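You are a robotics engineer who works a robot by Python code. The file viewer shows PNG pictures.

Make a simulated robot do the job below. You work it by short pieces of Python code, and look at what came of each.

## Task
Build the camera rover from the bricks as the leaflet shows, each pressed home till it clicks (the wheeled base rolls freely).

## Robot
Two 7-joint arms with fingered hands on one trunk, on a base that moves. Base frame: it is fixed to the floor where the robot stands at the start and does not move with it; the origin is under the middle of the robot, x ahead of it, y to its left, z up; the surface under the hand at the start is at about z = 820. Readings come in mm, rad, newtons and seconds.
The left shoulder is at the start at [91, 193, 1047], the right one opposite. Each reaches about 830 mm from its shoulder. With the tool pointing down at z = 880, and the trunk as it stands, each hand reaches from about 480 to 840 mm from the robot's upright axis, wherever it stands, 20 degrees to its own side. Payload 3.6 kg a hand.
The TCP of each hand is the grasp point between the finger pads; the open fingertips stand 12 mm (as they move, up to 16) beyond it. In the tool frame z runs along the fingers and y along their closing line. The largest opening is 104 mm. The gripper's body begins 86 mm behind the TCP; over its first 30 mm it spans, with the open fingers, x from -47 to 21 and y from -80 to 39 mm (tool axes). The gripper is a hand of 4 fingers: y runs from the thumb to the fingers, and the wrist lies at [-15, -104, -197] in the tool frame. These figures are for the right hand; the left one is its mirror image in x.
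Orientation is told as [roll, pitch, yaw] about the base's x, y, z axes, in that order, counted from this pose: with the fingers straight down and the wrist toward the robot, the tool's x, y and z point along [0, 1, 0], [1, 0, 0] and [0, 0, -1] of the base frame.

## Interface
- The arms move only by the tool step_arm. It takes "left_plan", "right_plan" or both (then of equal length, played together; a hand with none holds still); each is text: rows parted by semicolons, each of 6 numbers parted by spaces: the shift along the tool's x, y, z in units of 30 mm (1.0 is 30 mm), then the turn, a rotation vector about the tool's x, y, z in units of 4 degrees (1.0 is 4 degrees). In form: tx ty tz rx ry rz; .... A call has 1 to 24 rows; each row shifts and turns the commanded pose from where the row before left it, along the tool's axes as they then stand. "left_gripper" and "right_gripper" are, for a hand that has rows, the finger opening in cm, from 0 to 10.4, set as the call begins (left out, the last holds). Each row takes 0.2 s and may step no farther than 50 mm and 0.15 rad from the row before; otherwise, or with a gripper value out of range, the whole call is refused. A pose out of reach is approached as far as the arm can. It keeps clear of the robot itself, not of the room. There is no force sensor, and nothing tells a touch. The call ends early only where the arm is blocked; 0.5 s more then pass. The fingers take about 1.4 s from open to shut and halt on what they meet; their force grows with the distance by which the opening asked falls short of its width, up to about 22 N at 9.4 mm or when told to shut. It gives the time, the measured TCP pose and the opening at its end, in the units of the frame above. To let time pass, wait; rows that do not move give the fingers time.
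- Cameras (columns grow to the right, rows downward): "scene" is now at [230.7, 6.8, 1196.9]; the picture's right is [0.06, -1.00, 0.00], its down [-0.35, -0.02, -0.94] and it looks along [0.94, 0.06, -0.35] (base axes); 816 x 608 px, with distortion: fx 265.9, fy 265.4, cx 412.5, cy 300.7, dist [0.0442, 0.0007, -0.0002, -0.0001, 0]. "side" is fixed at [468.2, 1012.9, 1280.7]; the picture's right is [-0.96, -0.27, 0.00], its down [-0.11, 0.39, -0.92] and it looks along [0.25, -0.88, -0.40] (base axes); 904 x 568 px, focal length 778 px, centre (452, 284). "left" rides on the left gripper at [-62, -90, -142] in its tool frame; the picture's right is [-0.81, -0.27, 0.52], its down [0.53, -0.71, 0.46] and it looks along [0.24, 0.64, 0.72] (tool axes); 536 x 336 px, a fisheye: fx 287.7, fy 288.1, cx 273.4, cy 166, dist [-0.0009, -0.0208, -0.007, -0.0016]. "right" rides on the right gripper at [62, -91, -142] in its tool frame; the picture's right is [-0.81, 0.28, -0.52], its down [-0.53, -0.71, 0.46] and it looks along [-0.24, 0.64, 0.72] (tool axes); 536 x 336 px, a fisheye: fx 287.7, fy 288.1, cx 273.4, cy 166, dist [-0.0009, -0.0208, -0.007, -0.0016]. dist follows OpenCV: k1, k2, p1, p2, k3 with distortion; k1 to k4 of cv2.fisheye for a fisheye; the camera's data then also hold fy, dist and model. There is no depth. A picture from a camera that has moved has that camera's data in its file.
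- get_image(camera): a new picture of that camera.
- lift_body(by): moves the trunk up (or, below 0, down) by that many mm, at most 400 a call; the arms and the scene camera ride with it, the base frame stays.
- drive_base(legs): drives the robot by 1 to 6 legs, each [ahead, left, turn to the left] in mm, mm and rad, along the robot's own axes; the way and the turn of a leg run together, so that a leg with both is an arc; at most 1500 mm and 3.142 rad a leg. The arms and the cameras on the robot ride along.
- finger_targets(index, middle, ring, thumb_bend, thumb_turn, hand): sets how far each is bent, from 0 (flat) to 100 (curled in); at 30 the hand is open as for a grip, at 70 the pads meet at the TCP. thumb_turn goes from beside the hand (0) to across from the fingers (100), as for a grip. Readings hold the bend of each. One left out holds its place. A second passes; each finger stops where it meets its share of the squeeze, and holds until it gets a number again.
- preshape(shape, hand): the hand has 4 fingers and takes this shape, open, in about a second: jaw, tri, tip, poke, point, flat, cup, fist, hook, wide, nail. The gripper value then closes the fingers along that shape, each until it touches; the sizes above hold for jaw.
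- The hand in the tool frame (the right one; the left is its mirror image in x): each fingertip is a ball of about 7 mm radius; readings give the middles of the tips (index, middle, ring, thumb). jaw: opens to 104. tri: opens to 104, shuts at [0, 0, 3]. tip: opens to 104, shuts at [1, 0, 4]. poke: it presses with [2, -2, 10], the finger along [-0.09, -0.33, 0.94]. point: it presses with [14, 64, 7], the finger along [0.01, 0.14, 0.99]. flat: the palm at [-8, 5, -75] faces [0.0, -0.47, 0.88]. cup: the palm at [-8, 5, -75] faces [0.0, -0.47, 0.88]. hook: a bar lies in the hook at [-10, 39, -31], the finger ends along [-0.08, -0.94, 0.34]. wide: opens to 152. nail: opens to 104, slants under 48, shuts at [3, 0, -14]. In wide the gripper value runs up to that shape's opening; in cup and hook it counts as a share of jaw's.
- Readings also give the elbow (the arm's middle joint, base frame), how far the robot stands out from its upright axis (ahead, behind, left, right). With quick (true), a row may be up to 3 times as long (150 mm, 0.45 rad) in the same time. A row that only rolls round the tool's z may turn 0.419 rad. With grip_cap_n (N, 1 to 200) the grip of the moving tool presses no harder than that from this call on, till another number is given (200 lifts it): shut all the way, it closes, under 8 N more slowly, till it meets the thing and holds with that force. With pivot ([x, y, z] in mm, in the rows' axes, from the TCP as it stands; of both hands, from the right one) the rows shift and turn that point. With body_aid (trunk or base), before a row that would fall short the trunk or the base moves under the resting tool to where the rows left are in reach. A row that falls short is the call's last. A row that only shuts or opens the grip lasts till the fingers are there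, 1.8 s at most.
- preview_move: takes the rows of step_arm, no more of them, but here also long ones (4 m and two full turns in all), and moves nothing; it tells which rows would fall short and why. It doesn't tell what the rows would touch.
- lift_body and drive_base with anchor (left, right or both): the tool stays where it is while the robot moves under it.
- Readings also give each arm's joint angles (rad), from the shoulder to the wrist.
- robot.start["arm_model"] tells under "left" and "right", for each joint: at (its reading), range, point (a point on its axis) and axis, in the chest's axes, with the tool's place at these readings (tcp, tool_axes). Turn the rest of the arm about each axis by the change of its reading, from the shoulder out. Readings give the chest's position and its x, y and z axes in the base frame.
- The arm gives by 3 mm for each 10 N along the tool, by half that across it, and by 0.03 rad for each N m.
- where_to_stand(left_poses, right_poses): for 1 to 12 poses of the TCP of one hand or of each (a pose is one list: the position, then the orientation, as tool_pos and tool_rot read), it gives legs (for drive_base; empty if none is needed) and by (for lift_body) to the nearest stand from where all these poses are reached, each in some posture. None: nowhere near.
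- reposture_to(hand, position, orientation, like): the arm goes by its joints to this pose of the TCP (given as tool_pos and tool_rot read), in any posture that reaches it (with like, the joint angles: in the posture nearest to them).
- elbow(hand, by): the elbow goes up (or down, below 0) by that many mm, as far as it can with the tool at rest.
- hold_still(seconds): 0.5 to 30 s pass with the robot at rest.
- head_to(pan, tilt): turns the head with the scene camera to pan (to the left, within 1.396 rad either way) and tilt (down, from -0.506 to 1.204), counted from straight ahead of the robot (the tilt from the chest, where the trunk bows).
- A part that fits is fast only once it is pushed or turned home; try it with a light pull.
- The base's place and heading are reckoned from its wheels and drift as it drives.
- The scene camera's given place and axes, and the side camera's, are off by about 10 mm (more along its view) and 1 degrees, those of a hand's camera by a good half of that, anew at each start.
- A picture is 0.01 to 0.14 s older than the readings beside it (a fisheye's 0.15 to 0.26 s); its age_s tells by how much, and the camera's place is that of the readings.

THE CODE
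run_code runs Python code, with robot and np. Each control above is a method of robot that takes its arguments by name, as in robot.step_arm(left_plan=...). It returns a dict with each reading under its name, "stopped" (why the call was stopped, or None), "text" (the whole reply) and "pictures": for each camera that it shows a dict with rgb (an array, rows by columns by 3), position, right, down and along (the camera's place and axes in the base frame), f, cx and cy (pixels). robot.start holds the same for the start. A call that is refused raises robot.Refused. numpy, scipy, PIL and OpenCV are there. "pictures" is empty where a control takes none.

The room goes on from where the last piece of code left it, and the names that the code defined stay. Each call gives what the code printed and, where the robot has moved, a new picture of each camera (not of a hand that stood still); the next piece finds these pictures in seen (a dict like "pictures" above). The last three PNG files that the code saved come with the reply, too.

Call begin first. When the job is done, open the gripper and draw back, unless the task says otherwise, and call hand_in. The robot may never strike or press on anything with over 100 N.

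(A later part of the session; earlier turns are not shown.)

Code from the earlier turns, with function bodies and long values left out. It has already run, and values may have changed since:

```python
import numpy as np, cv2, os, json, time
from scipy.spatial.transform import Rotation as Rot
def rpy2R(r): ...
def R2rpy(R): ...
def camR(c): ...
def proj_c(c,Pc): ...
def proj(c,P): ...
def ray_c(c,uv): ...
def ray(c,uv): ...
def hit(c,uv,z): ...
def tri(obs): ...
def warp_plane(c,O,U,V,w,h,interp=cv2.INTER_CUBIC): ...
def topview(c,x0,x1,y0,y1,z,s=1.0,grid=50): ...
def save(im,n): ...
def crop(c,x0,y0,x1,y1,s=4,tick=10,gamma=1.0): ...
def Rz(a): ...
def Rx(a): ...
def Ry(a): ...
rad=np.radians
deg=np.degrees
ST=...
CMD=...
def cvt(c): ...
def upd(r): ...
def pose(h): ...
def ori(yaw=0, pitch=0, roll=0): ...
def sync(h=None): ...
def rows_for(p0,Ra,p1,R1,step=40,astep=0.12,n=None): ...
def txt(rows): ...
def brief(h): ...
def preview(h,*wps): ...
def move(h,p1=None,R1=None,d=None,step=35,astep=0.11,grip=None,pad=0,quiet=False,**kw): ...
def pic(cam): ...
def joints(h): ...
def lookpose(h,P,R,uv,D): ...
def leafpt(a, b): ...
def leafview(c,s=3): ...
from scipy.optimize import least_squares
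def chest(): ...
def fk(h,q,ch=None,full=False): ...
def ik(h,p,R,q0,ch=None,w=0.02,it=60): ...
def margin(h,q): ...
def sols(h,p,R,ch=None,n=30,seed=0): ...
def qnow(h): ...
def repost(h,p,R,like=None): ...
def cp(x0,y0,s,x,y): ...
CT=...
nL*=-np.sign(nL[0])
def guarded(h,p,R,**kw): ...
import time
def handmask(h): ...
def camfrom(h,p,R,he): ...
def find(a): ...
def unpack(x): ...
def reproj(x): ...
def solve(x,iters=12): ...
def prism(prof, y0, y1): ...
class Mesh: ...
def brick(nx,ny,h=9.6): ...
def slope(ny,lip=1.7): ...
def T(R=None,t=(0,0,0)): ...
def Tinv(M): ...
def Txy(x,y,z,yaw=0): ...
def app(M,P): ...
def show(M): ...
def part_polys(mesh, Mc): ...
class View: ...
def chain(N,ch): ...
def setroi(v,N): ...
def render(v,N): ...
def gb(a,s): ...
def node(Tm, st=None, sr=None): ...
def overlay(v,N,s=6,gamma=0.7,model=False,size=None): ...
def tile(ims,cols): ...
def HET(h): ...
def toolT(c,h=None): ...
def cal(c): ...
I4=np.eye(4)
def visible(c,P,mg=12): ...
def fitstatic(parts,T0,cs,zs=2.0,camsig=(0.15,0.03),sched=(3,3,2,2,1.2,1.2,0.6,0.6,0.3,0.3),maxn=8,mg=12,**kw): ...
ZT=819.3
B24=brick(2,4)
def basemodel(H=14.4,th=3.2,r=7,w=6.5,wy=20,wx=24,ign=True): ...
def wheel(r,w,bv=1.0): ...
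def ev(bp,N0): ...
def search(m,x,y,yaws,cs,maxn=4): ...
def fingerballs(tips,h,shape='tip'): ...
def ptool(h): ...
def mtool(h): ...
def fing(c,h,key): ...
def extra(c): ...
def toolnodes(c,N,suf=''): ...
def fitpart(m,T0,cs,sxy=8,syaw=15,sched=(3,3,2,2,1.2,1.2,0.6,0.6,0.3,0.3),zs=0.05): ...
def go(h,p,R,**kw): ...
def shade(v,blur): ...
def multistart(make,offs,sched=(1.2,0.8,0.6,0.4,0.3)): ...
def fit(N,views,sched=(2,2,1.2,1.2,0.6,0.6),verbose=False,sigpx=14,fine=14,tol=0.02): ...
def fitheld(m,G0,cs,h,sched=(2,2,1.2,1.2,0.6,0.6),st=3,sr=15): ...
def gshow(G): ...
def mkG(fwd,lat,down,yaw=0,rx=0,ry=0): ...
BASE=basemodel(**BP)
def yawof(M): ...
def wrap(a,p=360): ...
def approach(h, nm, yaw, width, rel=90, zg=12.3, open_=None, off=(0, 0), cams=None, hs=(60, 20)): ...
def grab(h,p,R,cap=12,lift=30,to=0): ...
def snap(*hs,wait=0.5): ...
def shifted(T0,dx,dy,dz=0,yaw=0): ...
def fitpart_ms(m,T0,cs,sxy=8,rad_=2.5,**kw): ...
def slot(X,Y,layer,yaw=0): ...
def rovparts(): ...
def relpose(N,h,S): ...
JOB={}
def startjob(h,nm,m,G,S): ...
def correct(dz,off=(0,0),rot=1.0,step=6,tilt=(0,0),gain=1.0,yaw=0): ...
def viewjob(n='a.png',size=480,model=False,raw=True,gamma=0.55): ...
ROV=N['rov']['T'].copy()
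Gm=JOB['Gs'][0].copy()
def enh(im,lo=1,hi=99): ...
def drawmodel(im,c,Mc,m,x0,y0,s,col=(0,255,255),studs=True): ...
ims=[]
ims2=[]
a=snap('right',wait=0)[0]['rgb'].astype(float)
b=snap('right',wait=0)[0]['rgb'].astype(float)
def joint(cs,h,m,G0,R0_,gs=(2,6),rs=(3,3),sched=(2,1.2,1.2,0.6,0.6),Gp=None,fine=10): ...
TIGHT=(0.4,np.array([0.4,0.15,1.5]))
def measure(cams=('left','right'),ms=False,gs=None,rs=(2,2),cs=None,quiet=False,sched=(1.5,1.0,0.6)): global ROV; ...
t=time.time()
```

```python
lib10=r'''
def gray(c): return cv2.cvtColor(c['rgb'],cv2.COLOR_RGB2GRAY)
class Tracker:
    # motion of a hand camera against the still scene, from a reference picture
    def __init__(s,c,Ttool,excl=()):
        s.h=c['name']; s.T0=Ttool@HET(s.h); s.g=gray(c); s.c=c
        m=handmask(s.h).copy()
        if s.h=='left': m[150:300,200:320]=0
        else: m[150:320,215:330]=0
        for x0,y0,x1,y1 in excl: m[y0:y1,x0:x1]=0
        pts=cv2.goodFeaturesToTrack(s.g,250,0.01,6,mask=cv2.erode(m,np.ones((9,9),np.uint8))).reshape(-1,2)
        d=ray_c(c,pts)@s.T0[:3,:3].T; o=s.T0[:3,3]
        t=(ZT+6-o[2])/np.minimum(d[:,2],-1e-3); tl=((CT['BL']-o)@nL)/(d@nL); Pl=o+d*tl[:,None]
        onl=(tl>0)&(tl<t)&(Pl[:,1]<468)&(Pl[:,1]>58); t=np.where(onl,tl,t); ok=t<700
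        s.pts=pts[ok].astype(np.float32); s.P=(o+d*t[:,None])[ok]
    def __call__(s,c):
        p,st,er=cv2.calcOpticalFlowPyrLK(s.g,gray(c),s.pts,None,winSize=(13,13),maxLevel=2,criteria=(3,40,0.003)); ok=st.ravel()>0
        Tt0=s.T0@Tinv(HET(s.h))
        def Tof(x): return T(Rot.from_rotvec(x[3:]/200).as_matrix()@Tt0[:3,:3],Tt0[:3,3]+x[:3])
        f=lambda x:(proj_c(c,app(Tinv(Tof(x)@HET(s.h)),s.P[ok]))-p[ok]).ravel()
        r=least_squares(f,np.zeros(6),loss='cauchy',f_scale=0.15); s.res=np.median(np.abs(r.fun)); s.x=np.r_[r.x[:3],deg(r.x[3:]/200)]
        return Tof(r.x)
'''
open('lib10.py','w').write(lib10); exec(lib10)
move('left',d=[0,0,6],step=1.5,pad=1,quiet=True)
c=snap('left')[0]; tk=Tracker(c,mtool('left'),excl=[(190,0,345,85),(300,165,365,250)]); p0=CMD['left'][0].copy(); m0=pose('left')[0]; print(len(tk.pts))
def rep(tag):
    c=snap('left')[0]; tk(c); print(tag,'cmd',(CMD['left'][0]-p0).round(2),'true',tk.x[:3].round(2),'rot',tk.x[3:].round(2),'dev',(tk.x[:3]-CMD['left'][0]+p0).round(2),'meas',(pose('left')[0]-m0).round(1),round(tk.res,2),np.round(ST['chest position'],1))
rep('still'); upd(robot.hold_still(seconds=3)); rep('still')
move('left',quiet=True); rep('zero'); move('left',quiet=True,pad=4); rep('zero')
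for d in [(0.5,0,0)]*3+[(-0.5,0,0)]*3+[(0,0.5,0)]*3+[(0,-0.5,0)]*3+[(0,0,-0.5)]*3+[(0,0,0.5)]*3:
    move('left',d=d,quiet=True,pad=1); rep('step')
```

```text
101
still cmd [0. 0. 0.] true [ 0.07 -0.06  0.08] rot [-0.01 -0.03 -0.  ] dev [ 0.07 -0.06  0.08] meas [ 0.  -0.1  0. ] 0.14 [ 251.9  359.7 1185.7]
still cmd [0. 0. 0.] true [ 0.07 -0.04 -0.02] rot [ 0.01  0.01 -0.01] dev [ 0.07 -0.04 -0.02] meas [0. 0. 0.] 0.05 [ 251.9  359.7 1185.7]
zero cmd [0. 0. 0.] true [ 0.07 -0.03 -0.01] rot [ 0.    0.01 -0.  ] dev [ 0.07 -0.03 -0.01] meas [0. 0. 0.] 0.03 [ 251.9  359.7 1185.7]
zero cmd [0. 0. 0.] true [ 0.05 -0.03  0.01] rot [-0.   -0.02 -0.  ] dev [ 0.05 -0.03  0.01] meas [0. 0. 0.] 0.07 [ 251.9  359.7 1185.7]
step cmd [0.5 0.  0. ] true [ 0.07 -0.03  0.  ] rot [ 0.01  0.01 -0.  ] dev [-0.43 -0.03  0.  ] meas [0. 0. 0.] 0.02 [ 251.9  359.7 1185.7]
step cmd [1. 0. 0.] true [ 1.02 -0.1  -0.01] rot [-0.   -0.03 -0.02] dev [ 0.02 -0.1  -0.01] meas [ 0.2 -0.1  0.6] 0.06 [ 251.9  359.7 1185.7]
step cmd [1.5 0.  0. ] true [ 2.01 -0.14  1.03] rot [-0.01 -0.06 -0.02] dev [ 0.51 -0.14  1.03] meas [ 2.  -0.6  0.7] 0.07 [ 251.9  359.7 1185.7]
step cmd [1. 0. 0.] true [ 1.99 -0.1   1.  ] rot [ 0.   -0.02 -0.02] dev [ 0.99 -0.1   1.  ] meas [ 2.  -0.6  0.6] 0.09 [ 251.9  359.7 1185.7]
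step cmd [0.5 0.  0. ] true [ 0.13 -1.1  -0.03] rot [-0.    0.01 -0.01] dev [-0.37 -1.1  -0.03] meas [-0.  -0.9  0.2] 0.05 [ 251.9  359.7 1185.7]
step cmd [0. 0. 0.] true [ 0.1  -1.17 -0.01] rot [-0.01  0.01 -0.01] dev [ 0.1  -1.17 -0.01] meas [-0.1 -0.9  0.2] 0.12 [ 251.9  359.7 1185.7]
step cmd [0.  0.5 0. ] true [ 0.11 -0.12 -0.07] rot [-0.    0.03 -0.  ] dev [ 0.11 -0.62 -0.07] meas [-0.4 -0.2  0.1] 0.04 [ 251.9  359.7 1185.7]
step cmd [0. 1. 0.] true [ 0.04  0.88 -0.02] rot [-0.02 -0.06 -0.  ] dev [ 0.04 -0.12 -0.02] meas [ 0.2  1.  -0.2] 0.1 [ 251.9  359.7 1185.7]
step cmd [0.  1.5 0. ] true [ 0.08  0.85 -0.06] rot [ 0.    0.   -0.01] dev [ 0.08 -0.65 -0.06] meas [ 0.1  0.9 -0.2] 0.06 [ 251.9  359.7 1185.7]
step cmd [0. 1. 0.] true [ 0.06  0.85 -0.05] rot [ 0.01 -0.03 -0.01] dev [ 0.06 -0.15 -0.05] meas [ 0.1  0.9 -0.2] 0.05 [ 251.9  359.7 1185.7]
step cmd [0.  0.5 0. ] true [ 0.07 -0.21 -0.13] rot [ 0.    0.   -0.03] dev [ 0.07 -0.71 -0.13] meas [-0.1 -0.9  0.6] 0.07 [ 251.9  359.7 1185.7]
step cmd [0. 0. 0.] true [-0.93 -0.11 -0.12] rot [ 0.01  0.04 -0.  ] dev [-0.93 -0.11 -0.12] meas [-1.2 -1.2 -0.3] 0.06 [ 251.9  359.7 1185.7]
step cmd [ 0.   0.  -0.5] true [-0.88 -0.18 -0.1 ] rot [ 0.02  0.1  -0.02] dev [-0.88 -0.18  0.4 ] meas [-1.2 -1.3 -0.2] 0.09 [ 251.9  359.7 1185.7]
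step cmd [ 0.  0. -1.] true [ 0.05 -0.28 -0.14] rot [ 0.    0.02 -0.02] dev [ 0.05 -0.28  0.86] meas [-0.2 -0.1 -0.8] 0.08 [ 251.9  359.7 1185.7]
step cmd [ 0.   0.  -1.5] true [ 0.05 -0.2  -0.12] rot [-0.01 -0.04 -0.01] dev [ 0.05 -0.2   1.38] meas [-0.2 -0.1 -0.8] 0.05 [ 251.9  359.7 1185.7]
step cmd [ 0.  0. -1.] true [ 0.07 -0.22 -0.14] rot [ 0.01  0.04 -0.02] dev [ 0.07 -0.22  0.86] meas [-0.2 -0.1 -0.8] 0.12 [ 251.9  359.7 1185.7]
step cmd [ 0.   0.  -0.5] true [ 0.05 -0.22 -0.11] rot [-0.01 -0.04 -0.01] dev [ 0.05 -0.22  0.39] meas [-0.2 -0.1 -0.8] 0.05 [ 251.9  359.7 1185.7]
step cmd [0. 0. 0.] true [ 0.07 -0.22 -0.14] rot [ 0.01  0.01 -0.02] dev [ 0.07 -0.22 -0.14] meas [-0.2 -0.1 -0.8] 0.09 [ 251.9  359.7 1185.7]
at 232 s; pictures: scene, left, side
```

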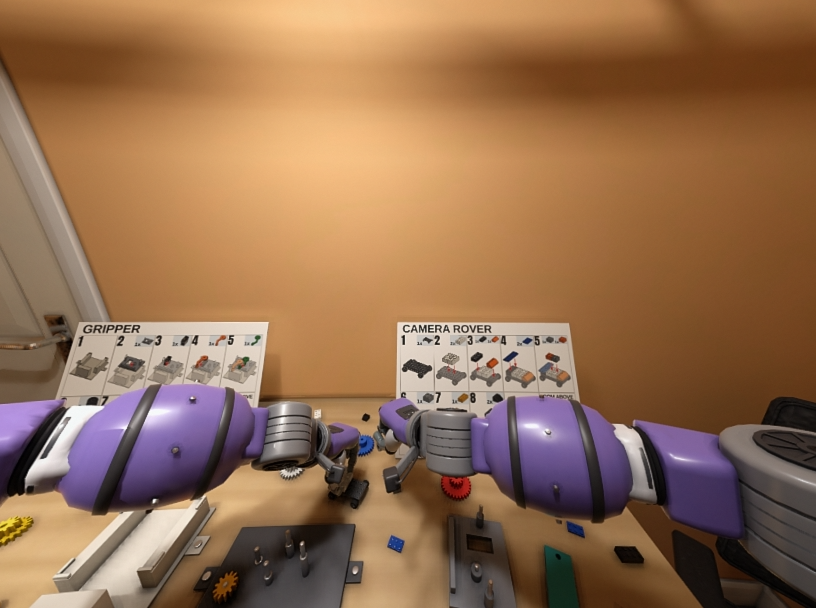

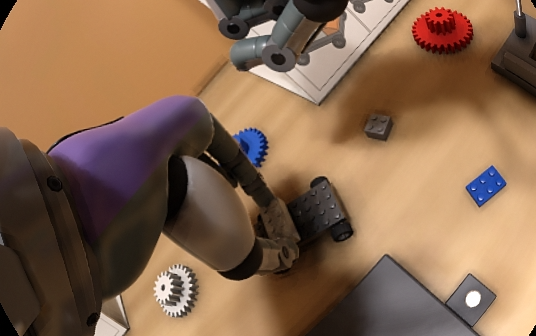

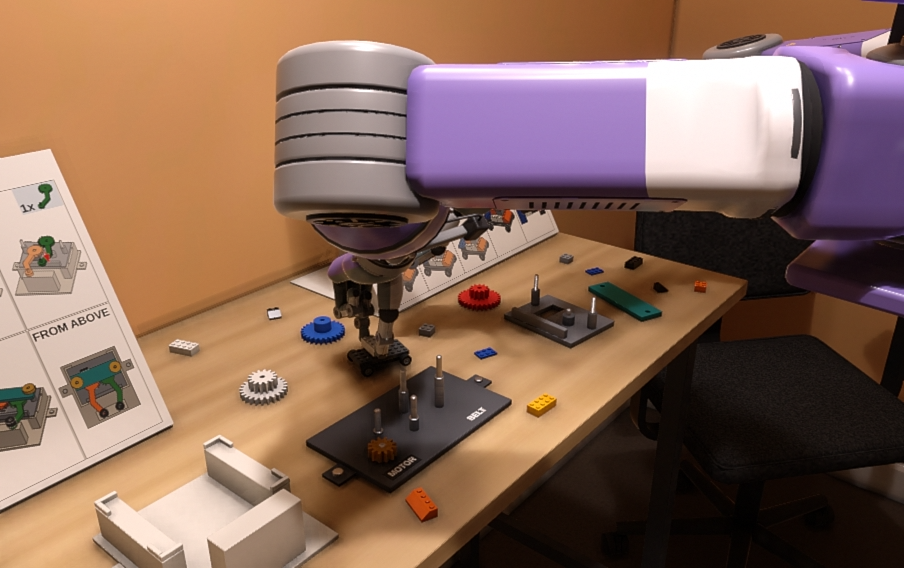

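```python
def rep(tag):
    c=snap('left')[0]; tk(c); print(tag,(CMD['left'][0]-p0).round(2),'true',tk.x[:3].round(1),'rot',tk.x[3:].round(1),'meas',(pose('left')[0]-m0).round(1))
for i in range(8): move('left',d=(0,0,0.02*(-1)**i),quiet=True); rep('tiny')
for i in range(8): move('left',d=(0,0,2*(-1)**i),quiet=True); rep('2mm/1row')
for i in range(8): move('left',d=(0,0,2*(-1)**i),step=0.1,quiet=True); rep('2mm/20rows')
for i in range(10): move('left',d=(0.2,0,0),quiet=True); rep('u0.2')
move('left',d=(-2,0,0),quiet=True); rep('back')
```

```text
tiny [0.   0.   0.02] true [ 0.  -0.2 -0.1] rot [-0.  -0.1 -0. ] meas [-0.2 -0.1 -0.7]
tiny [0. 0. 0.] true [ 0.1 -0.2 -0.1] rot [-0. -0. -0.] meas [-0.2 -0.1 -0.8]
tiny [0.   0.   0.02] true [ 0.1 -0.2 -0.1] rot [ 0. -0. -0.] meas [-0.2 -0.1 -0.8]
tiny [0. 0. 0.] true [ 0.1 -0.2 -0.1] rot [-0. -0. -0.] meas [-0.2 -0.1 -0.8]
tiny [0.   0.   0.02] true [ 0.1 -0.2 -0.1] rot [-0. -0. -0.] meas [-0.2 -0.1 -0.8]
tiny [0. 0. 0.] true [ 0.1 -0.2 -0.1] rot [ 0. -0. -0.] meas [-0.2 -0.1 -0.8]
tiny [0.   0.   0.02] true [ 0.1 -0.2 -0.1] rot [-0. -0. -0.] meas [-0.2 -0.1 -0.8]
tiny [0. 0. 0.] true [ 0.1 -0.2 -0.1] rot [-0. -0. -0.] meas [-0.2 -0.1 -0.8]
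2mm/1row [0. 0. 2.] true [-0.  -0.2  2.4] rot [-0.  -0.1  0. ] meas [-0.5 -0.2  1.8]
2mm/1row [0. 0. 0.] true [ 0.1 -0.2  0.4] rot [ 0.  0. -0.] meas [-0.8 -0.4  0.3]
2mm/1row [0. 0. 2.] true [-0.1 -0.2  2.4] rot [-0.  -0.1  0. ] meas [-0.9 -0.   3.4]
2mm/1row [0. 0. 0.] true [ 0.1 -0.2  0.4] rot [ 0. -0. -0.] meas [-0.7  0.3 -1.2]
2mm/1row [0. 0. 2.] true [-0.1 -0.2  2.8] rot [-0.  -0.1 -0. ] meas [-1.  -0.2  2.3]
2mm/1row [0. 0. 0.] true [-0.  -0.2  0.7] rot [ 0. -0. -0.] meas [-0.5 -0.6  0.6]
2mm/1row [0. 0. 2.] true [-0.   0.4  2.3] rot [ 0.  0. -0.] meas [0.9 0.6 1.9]
2mm/1row [0. 0. 0.] true [-0.1  0.3  0.6] rot [-0. -0. -0.] meas [-0.3  0.1  1.4]
2mm/20rows [0. 0. 2.] true [-0.3 -0.2  2.9] rot [-0. -0. -0.] meas [-1.4  0.4  2.5]
2mm/20rows [0. 0. 0.] true [-0.7  0.1  0. ] rot [-0.  0. -0.] meas [-1.1  0.6  0.3]
2mm/20rows [0. 0. 2.] true [-0.2  0.2  2.6] rot [-0.  -0.1 -0. ] meas [-1.1 -0.9  3.1]
2mm/20rows [0. 0. 0.] true [-0.1 -0.2 -0.3] rot [-0. -0. -0.] meas [-0.9 -0.3  0.3]
2mm/20rows [0. 0. 2.] true [-0.2 -0.3  2.6] rot [-0. -0. -0.] meas [-0.9 -1.3  2.4]
2mm/20rows [0. 0. 0.] true [-0.4  0.2  0.4] rot [ 0.  0. -0.] meas [-0.5 -0.   0.6]
2mm/20rows [0. 0. 2.] true [0.1 0.4 1.5] rot [-0.  -0.1 -0. ] meas [-0.2 -1.   1.4]
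2mm/20rows [0. 0. 0.] true [0.1 0.  0.6] rot [-0.  -0.1  0. ] meas [-1.6  0.6  0.6]
u0.2 [0.2 0.  0. ] true [0.8 0.2 0.6] rot [ 0.  0. -0.] meas [0.7 0.5 0.8]
u0.2 [0.4 0.  0. ] true [1.8 1.3 0.8] rot [ 0. -0.  0.] meas [1.9 1.2 1.3]
u0.2 [0.6 0.  0. ] true [1.8 0.3 0.8] rot [-0.  -0.1 -0. ] meas [ 0.8 -0.1  1. ]
u0.2 [0.8 0.  0. ] true [1.8 0.2 0.7] rot [ 0.  -0.1 -0. ] meas [ 0.8 -0.1  1.1]
u0.2 [1. 0. 0.] true [1.8 0.3 0.7] rot [ 0.  -0.1 -0. ] meas [ 0.8 -0.1  1.1]
u0.2 [1.2 0.  0. ] true [ 1.8 -0.8  0.7] rot [-0.  -0.1 -0. ] meas [ 1.7 -1.1  1.5]
u0.2 [1.4 0.  0. ] true [ 1.8 -0.7  0.7] rot [-0. -0. -0.] meas [ 1.7 -1.1  1.5]
u0.2 [1.6 0.  0. ] true [1.9 0.3 0.8] rot [ 0. -0.  0.] meas [1.9 0.2 1. ]
u0.2 [1.8 0.  0. ] true [1.8 0.2 0.7] rot [ 0. -0. -0.] meas [1.8 0.  1. ]
u0.2 [2. 0. 0.] true [2.8 0.2 0.8] rot [-0.  -0.1 -0. ] meas [1.9 0.9 0.7]
back [0. 0. 0.] true [0.8 0.3 0.7] rot [-0. -0. -0.] meas [1.  0.1 0.8]
at 296 s; pictures: scene, side
```

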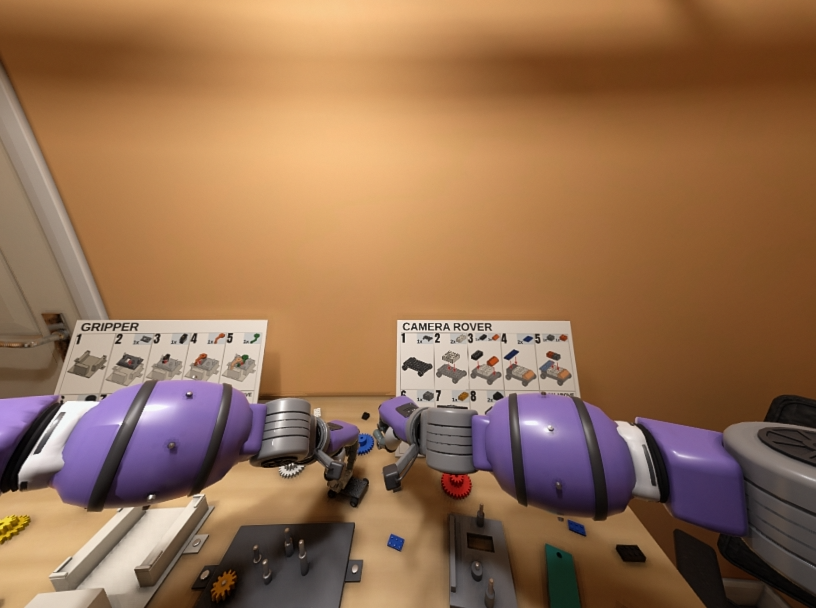

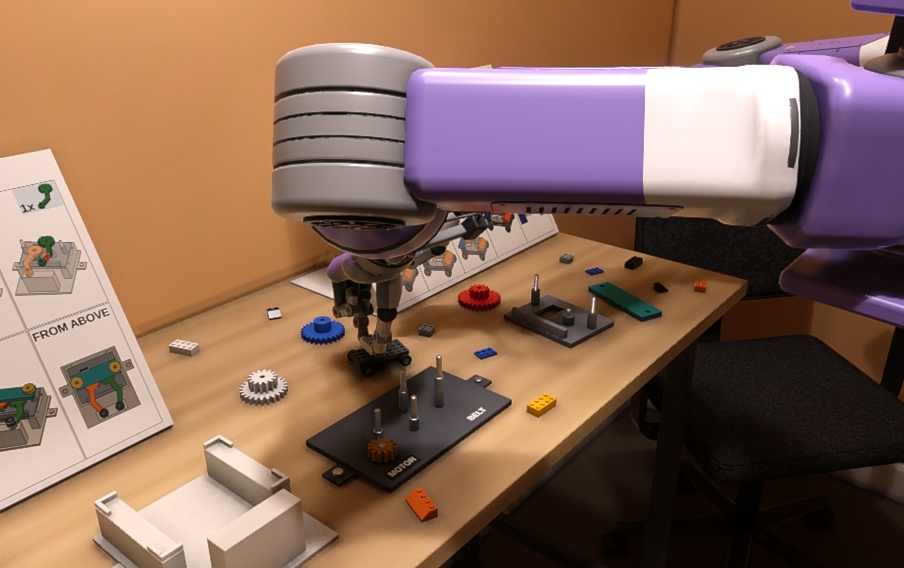

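```python
lib11=r'''
def other(h): return 'right' if h=='left' else 'left'
def trk_start():
    h=JOB['h']; N=JOB['N']; c=[c for c in JOB['cs'] if c['name']==h][0]; ex=[]
    Ci=Tinv(N[h]['T']@HET(h))
    u=proj_c(c,app(Ci@ROV,[[x,y,z] for x in(-36,36) for y in(-28,28) for z in(0,30)])); ex.append(tuple(np.maximum(np.r_[u.min(0),u.max(0)],0).astype(int)))
    o=other(h); bx=np.array([[x,y,z] for x in(-50,50) for y in(-70,50) for z in(-140,0)])
    Pc=app(Ci@N[o]['T'],bx); u=proj_c(c,Pc)
    if (Pc[:,2]>20).all(): ex.append(tuple(np.clip(np.r_[u.min(0),u.max(0)],0,536).astype(int)))
    JOB['tk']=Tracker(c,N[h]['T'],ex); JOB['Tk']=N[h]['T'].copy(); JOB['Ws']=[Tinv(ROV@JOB['S'])]; JOB['bs']=[np.zeros(3)]; JOB['Gk']=JOB['G'].copy()
def trk(c=None):
    c=c or snap(JOB['h'])[0]; JOB['Tk']=JOB['tk'](c); M=JOB['Ws'][0]@JOB['Tk']@JOB['Gk']; JOB['raw']=M[:3,3].copy(); M[:3,3]+=np.mean(JOB['bs'],0); JOB['trel']=M; return M
def confirm(**kw):
    rel=measure(**kw); trk([c for c in JOB['cs'] if c['name']==JOB['h']][0]); JOB['bs'].append(rel[:3,3]-JOB['raw'])
    M=JOB['trel']; M[:3,3]=JOB['raw']+np.mean(JOB['bs'],0); print('   fused',M[:3,3].round(2)); return M
def align(dz,off=(0,0),tol=0.3,ztol=0.9,n=14):
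    h=JOB['h']; Rr=(ROV@JOB['S'])[:3,:3]; log=[]
    for i in range(n):
        M=trk(); e=np.r_[off,dz]-M[:3,3]; log.append(tuple(float(x) for x in M[:3,3].round(1)))
        if np.abs(e[:2]).max()<tol and abs(e[2])<ztol: print('aligned',log); return True
        d=Rr@e; d[:2]*=0.8
        if abs(e[2])<0.6: d[2]=0
        if np.linalg.norm(e[:2])<0.7 and i%2==1 and i>2:
            move(h,d=[0,0,2],quiet=True); d[2]-=2
        move(h,d=d,quiet=True,step=6)
    print('not aligned',log); return False
def down(d):
    move(JOB['h'],d=[0,0,-d],quiet=True,step=10); M=trk(); print('down',d,'->',M[:3,3].round(2),'cmdz-true %.1f'%(CMD[JOB['h']][0][2]-JOB['Tk'][2,3])); return M
'''
open('lib11.py','w').write(lib11); exec(lib11)
measure(); trk_start(); print(len(JOB['tk'].pts))
align(3.2); confirm(); align(3.2); confirm()
```

```text
rel [ 0.85 -1.14  5.85  0.17 -0.57 -0.26] G [  1.58  -0.7  -12.48   0.83   1.59  89.5 ] rov [616.31 548.27  70.45] e [ 2.7 -0.   0.5] cost [0.59, 0.44]
176
not aligned [(0.8, -1.2, 5.9), (0.5, -0.2, 2.8), (0.5, -0.3, 2.9), (-0.8, 0.4, 2.8), (0.3, 0.5, 4.1), (-0.8, 0.1, 3.0), (0.3, 0.7, 2.0), (0.4, 0.4, 3.2), (-0.4, -0.2, 3.3), (-0.3, -0.2, 3.3), (0.7, 0.0, 3.8), (-0.3, -0.3, 3.6), (0.7, 0.2, 3.6), (-0.3, -0.3, 3.6)]
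rel [-1.47  1.61  3.02  0.19 -0.62 -1.4 ] G [  0.81  -0.62 -12.9    0.77   1.57  87.7 ] rov [616.75 549.69  69.81] e [1.3 0.7 0.4] cost [0.62, 0.42]
   fused [-0.88  0.66  2.92]
aligned [(-1.0, 0.8, 2.7), (0.4, -0.1, 3.9), (0.1, 0.2, 2.6)]
rel [-0.91 -0.12  2.57  0.21 -0.61  0.17] G [  1.48  -1.48 -12.89   0.86   1.57  89.47] rov [616.44 549.08  70.01] e [1.7 0.7 0.6] cost [0.63, 0.43]
   fused [-0.04 -0.11  2.86]
at 316 s; pictures: scene, left, side
```

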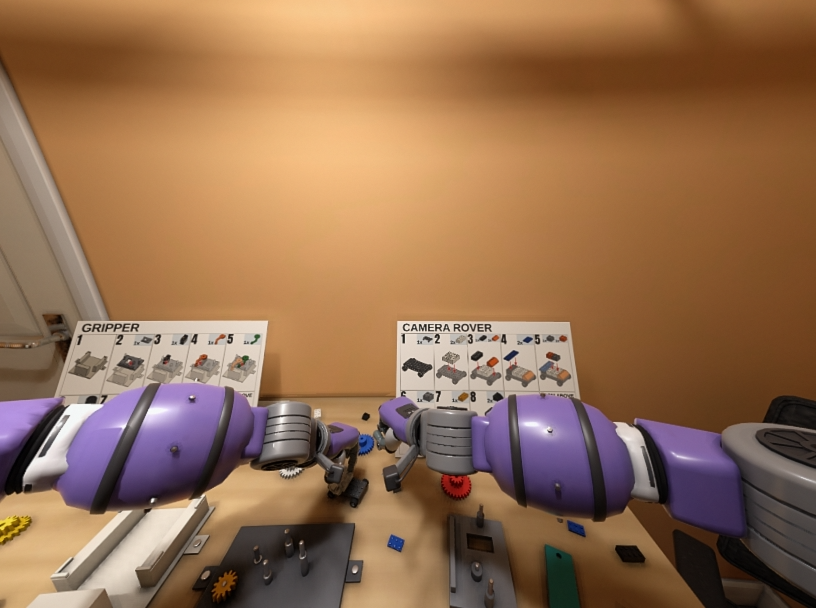

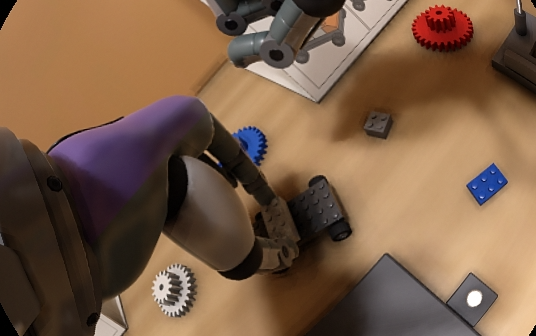

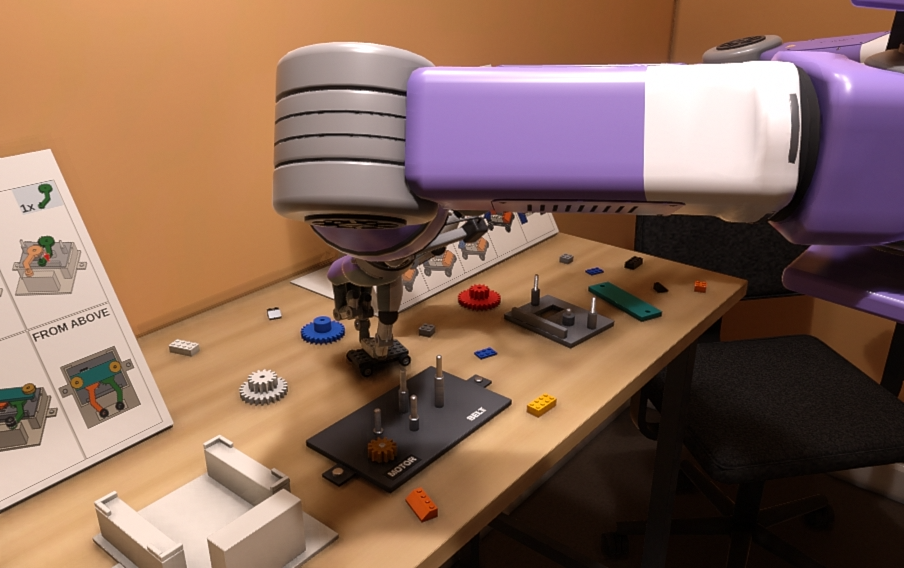

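```python
def ecrop(c,x0,y0,x1,y1,s):
    im=crop(c,x0,y0,x1,y1,s,0); f=np.log(im.astype(np.float32)+8); L=f.mean(-1,keepdims=True); f=f-0.6*gb(L,s*6)[...,None]
    a,b=np.percentile(f,[0.5,99.5]); return (255*np.clip((f-a)/(b-a),0,1)).astype(np.uint8)
def showfit(cs,N,h,m,k,size=480,half=None,draw=True,ctr=None,rover=True):
    c=cs[k]; Ci=Tinv(N[c['name']]['T']@HET(c['name'])); Mb=Ci@N[h]['T']@N['g']['T'] if m is not None else None
    Pc=app(Ci,ctr)[0] if ctr is not None else app(Mb,[0,0,3])[0]; u=proj_c(c,Pc)[0]; hf=(half or 30)*288/np.linalg.norm(Pc); x0,y0=u-hf; s=size/2/hf
    im=ecrop(c,x0,y0,x0+2*hf+1,y0+2*hf+1,s)[:size,:size].copy()
    if draw:
        if rover: drawmodel(im,c,Ci@N['rov']['T']@BASE[0][1],BASE[0][0],x0,y0,s,(0,255,0))
        if m is not None: drawmodel(im,c,Mb,m,x0,y0,s)
    return im
ims=[]
for cs_,N_ in JOB['hist'][-3:]:
    ims+=[showfit(cs_,N_,'left',B24,k,420,draw=d) for k in(0,1) for d in(False,True)]
save(tile(ims,4),'a.png')
```

```text
at 316 s; pictures: a.png
```

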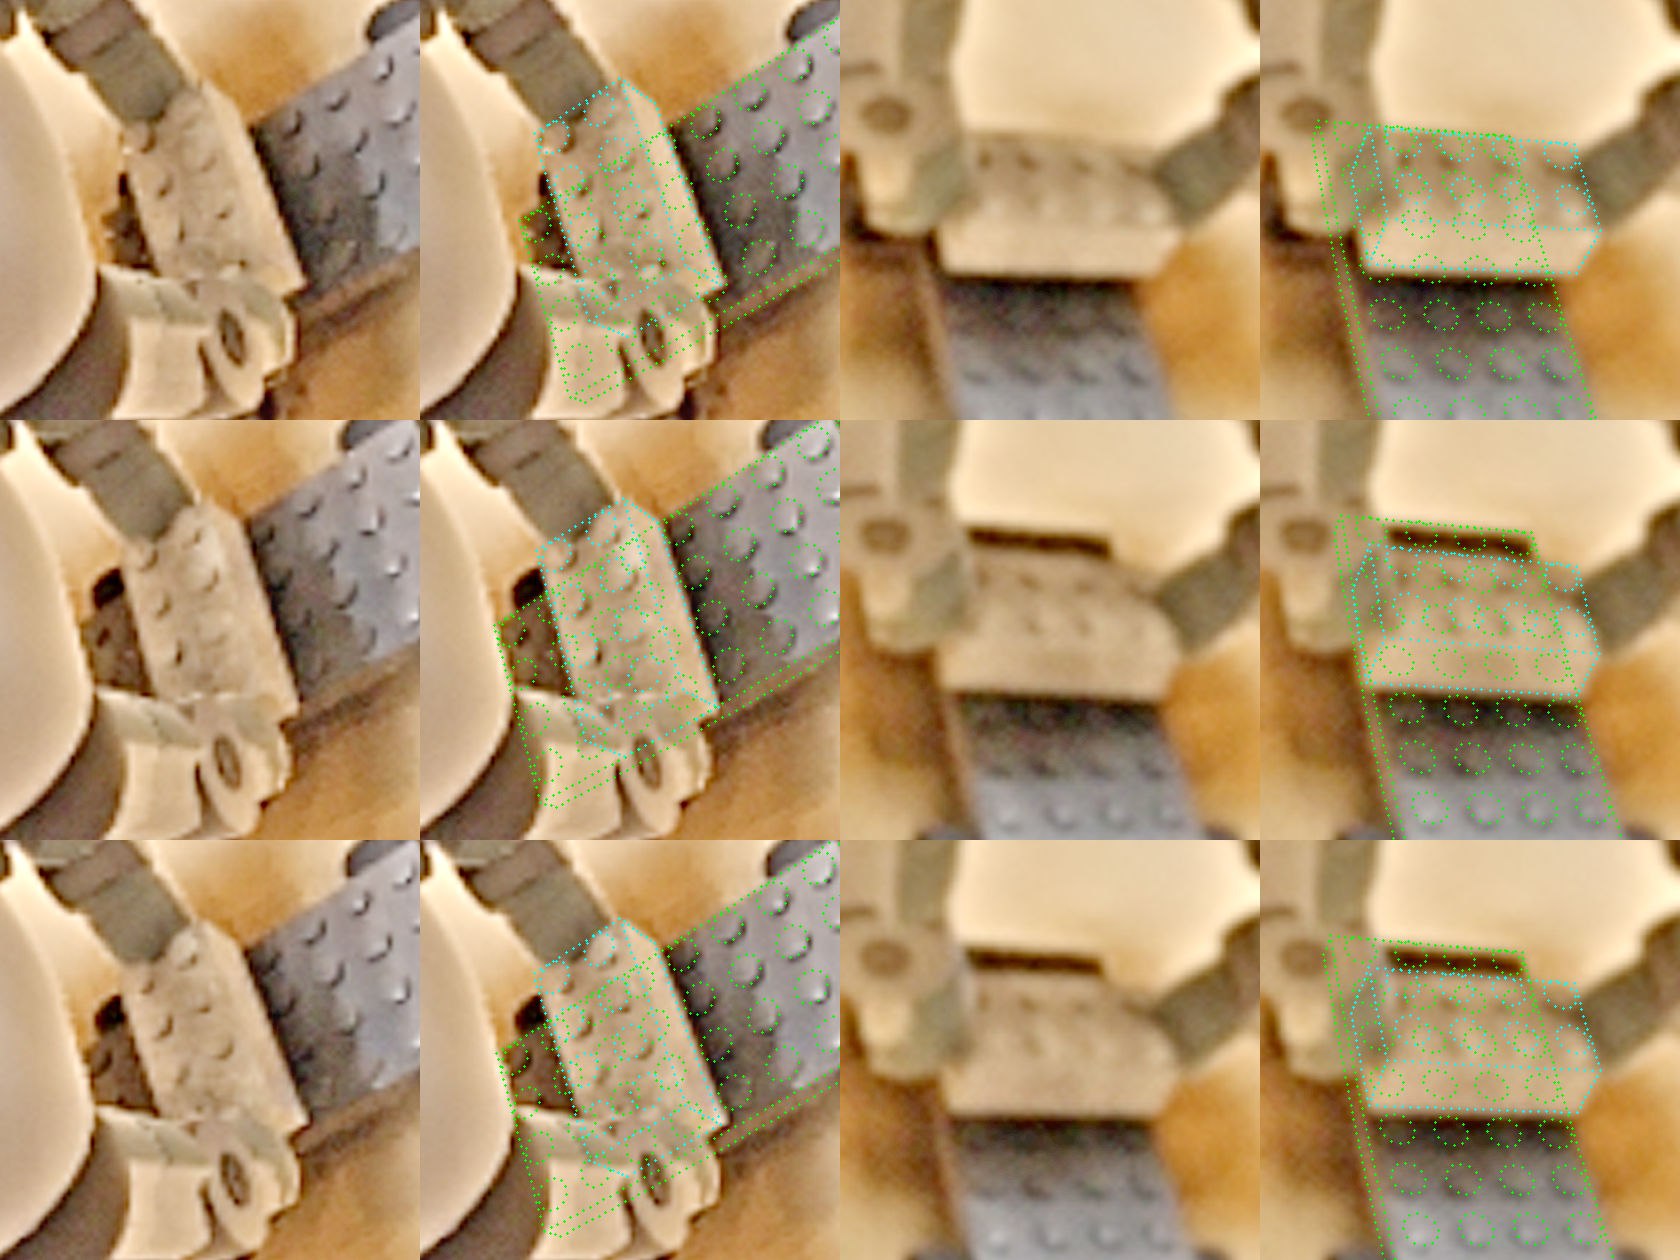

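```python
TIGHT=(0.7,np.array([0.4,0.15,2.0]))
def nudge(dz,tol=0.45,ytol=1.5,n=6,off=(0,0),ztol=1.0,**kw):
    for i in range(n):
        s=show(JOB['rel']); e=np.r_[off,dz]-s[:3]
        if np.abs(e[:2]).max()<tol and abs(e[2])<ztol and abs(s[5])<ytol: return True
        d=(ROV@JOB['S'])[:3,:3]@(e*[0.8,0.8,1 if abs(e[2])>0.6 else 0]); h=JOB['h']
        R=CMD[h][1] if abs(s[5])<ytol*0.7 else Rz(rad(-0.6*s[5]))@CMD[h][1]
        move(h,d=d,R1=R,quiet=True,step=8); measure(**kw)
    s=show(JOB['rel']); return bool(np.abs(np.array(off)-s[:2]).max()<tol and abs(s[5])<ytol)
def press(d,**kw):
    move(JOB['h'],d=[0,0,-d],quiet=True,step=10); return measure(**kw)
ok=nudge(3.0); print(ok)
if ok:
    press(2.5); press(2.0)
save(tile([showfit(JOB['cs'],JOB['N'],'left',B24,k,420,draw=d) for k in(0,1) for d in(False,True)],4),'a.png')
```

```text
rel [-0.72 -0.14  2.37  0.24 -0.6   0.35] G [  1.51  -1.36 -13.02   0.89   1.57  89.58] rov [616.44 549.03  69.94] e [1.5 0.  0.5] cost [0.7, 0.41]
rel [ 0.35 -0.31  3.59  0.23 -0.57 -0.29] G [  1.4   -1.33 -12.1    0.88   1.58  89.37] rov [615.74 549.24  70.36] e [1.3 0.6 0.2] cost [0.66, 0.41]
True
rel [ 0.41  0.23  1.32  0.14 -0.59  0.65] G [  1.36  -1.34 -12.87   0.8    1.57  89.92] rov [615.89 549.29  69.98] e [1.  0.8 1.2] cost [0.61, 0.43]
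rel [ 0.71  0.02  1.16  0.18 -0.6  -0.62] G [  1.43  -0.81 -12.58   0.79   1.57  88.68] rov [615.96 549.47  70.06] e [1.2 0.7 2.7] cost [0.67, 0.38]
at 319 s; pictures: scene, side, a.png
```

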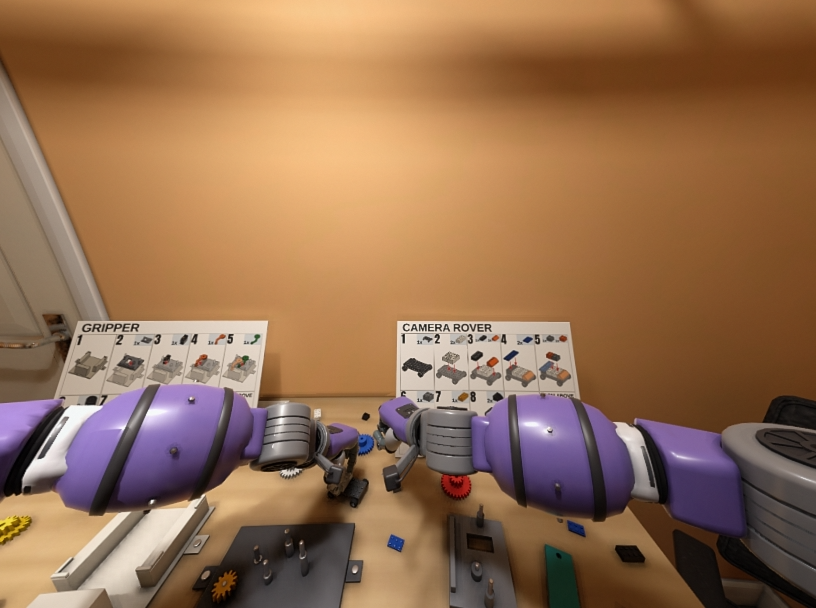

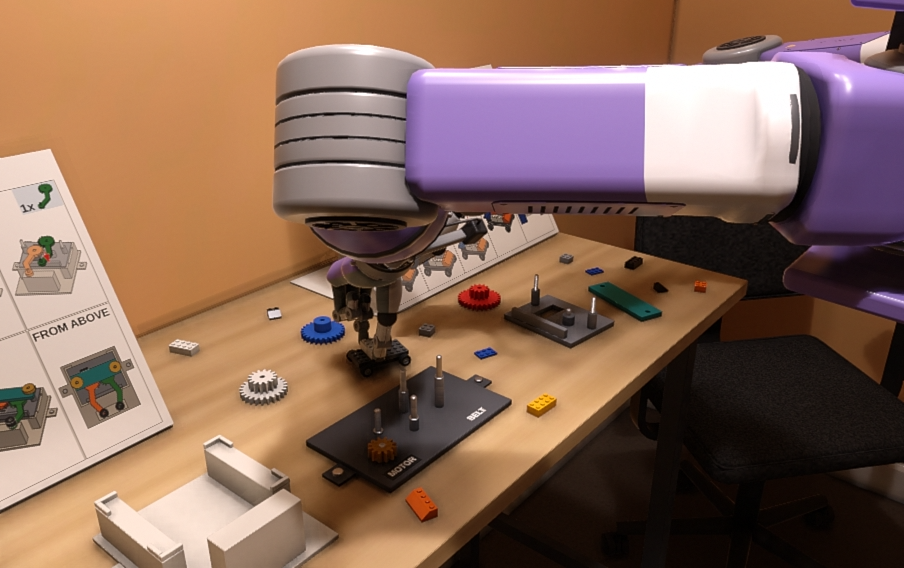

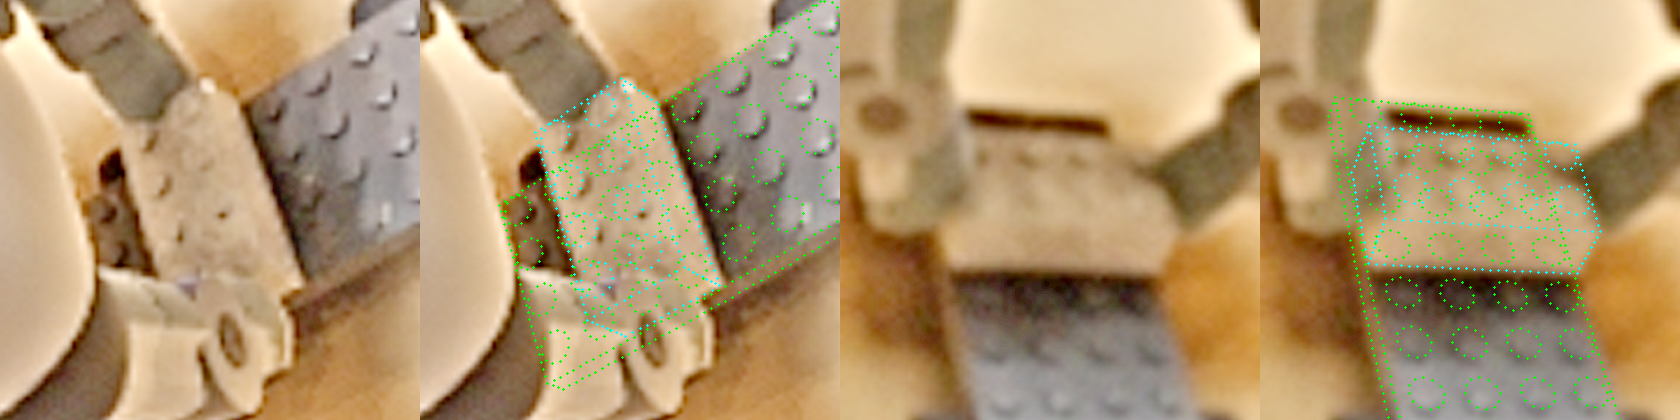

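```python
ims=[]
for i in range(2):
    press(2.0); print(ST['left_fingertips'][0],ST['left_fingertips'][3],ST['left_opening'])
    ims+=[showfit(JOB['cs'],JOB['N'],'left',B24,k,420,draw=d) for k in(0,1) for d in(False,True)]
save(tile(ims,4),'a.png')
```

```text
rel [ 0.54 -0.04  1.2   0.2  -0.62 -0.33] G [  1.57  -0.83 -12.28   0.81   1.56  88.99] rov [616.34 548.62  70.09] e [ 1.4 -0.2  4.5] cost [0.64, 0.44]
[-0.1, 21.3, 4.2] [0.3, -20.2, 3.5] 26.4
rel [ 0.85 -0.15  0.87 -0.04 -0.57 -0.87] G [  1.48  -0.52 -12.12   0.77   1.57  88.45] rov [616.24 549.26  69.97] e [1.5 0.4 6. ] cost [0.71, 0.41]
[-0.1, 21.3, 4.2] [0.3, -20.2, 3.5] 27.1
at 321 s; pictures: scene, side, a.png
```

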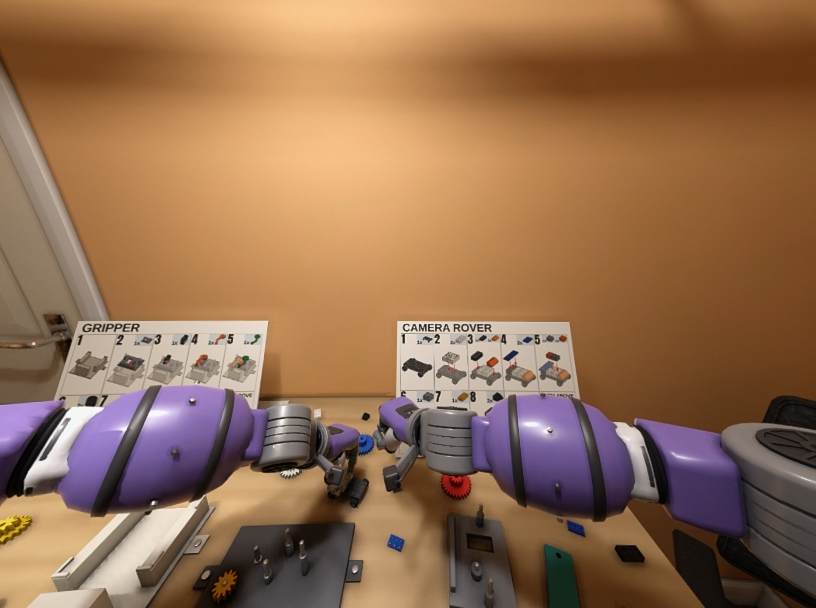

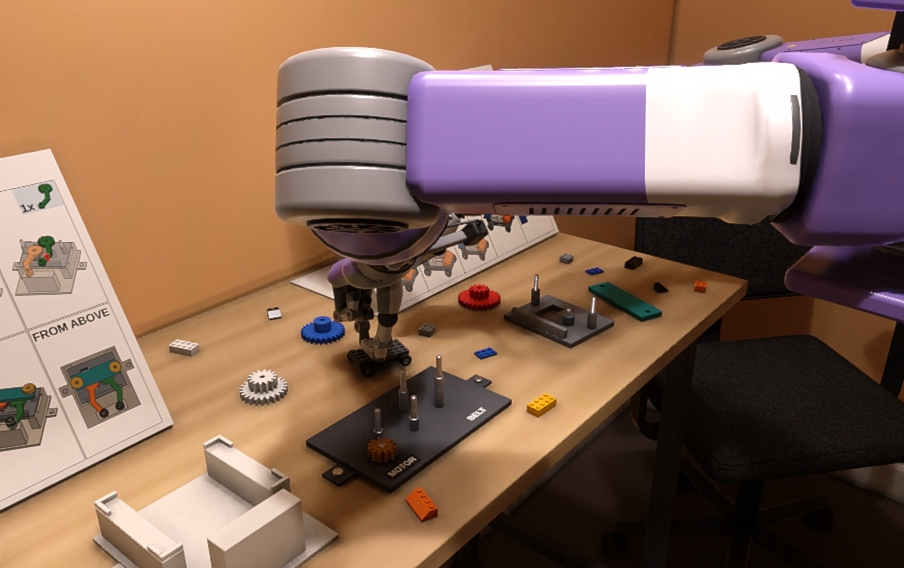

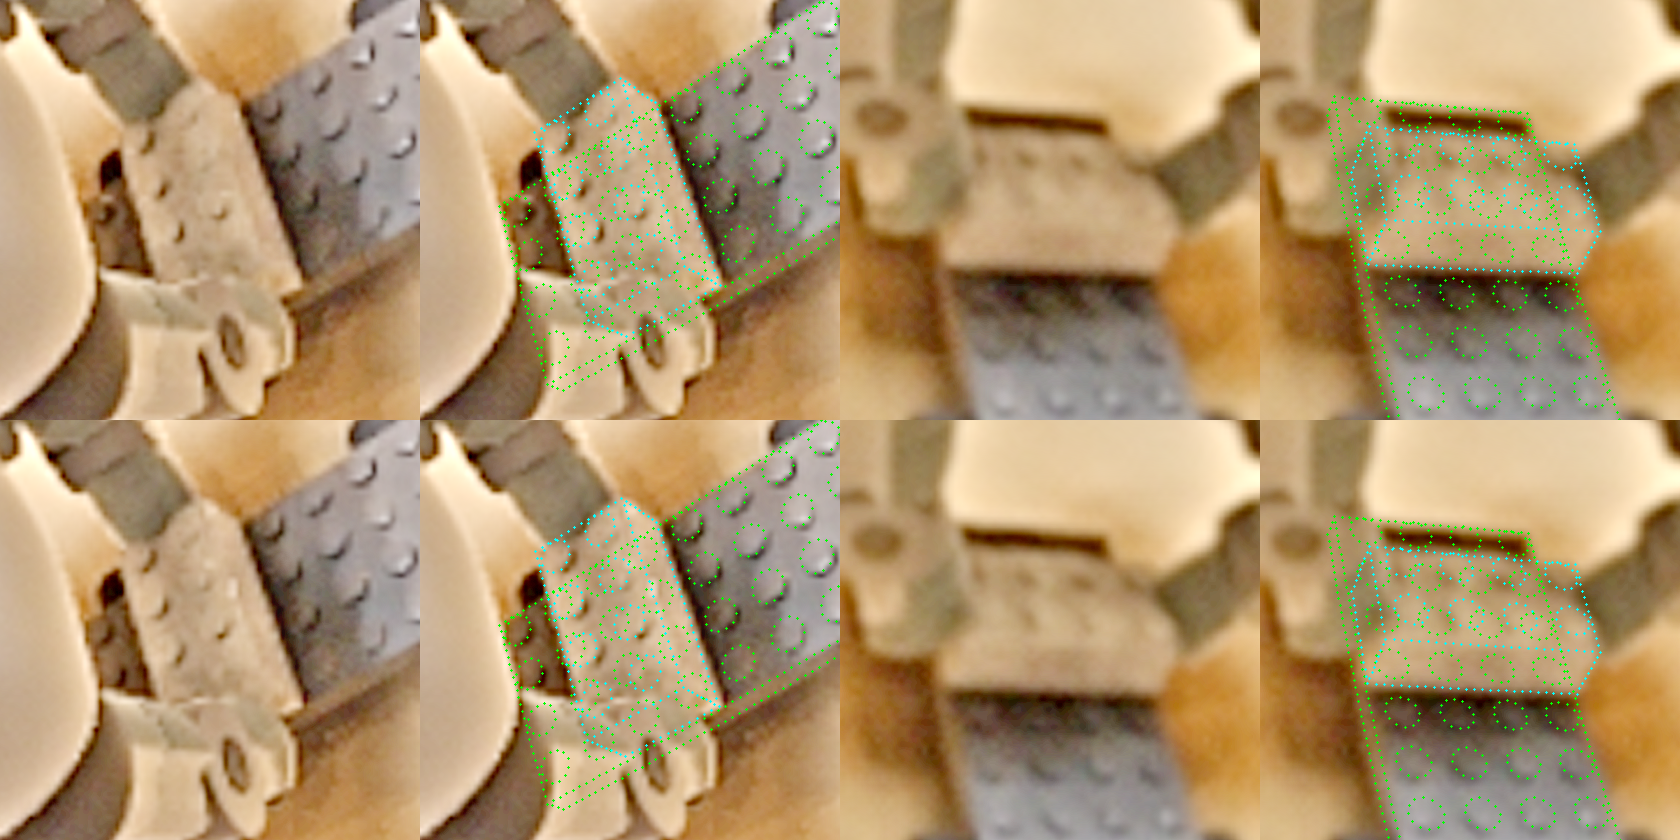

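```python
ims=[]
for i in range(2):
    press(2.0); print(ST['left_fingertips'][0],ST['left_fingertips'][3],ST['left_opening'])
    ims+=[showfit(JOB['cs'],JOB['N'],'left',B24,k,420,draw=d) for k in(0,1) for d in(False,True)]
save(tile(ims,4),'a.png')
```

```text
rel [ 1.02 -0.13  0.82 -0.07 -0.64 -0.5 ] G [  1.42  -0.16 -11.95   0.78   1.57  88.67] rov [616.88 548.73  69.82] e [ 2.1 -0.3  7.7] cost [0.71, 0.4]
[0.1, 19.6, 3.6] [-1.1, -20.5, 2.5] 28.3
rel [ 1.28 -0.62  0.14 -0.05 -0.58 -0.59] G [  1.39   0.01 -11.92   0.81   1.57  88.71] rov [616.86 548.82  69.89] e [ 2.6 -0.3  9. ] cost [0.69, 0.39]
[0.1, 19.6, 3.6] [-1.1, -20.5, 2.5] 28.7
at 323 s; pictures: scene, side, a.png
```

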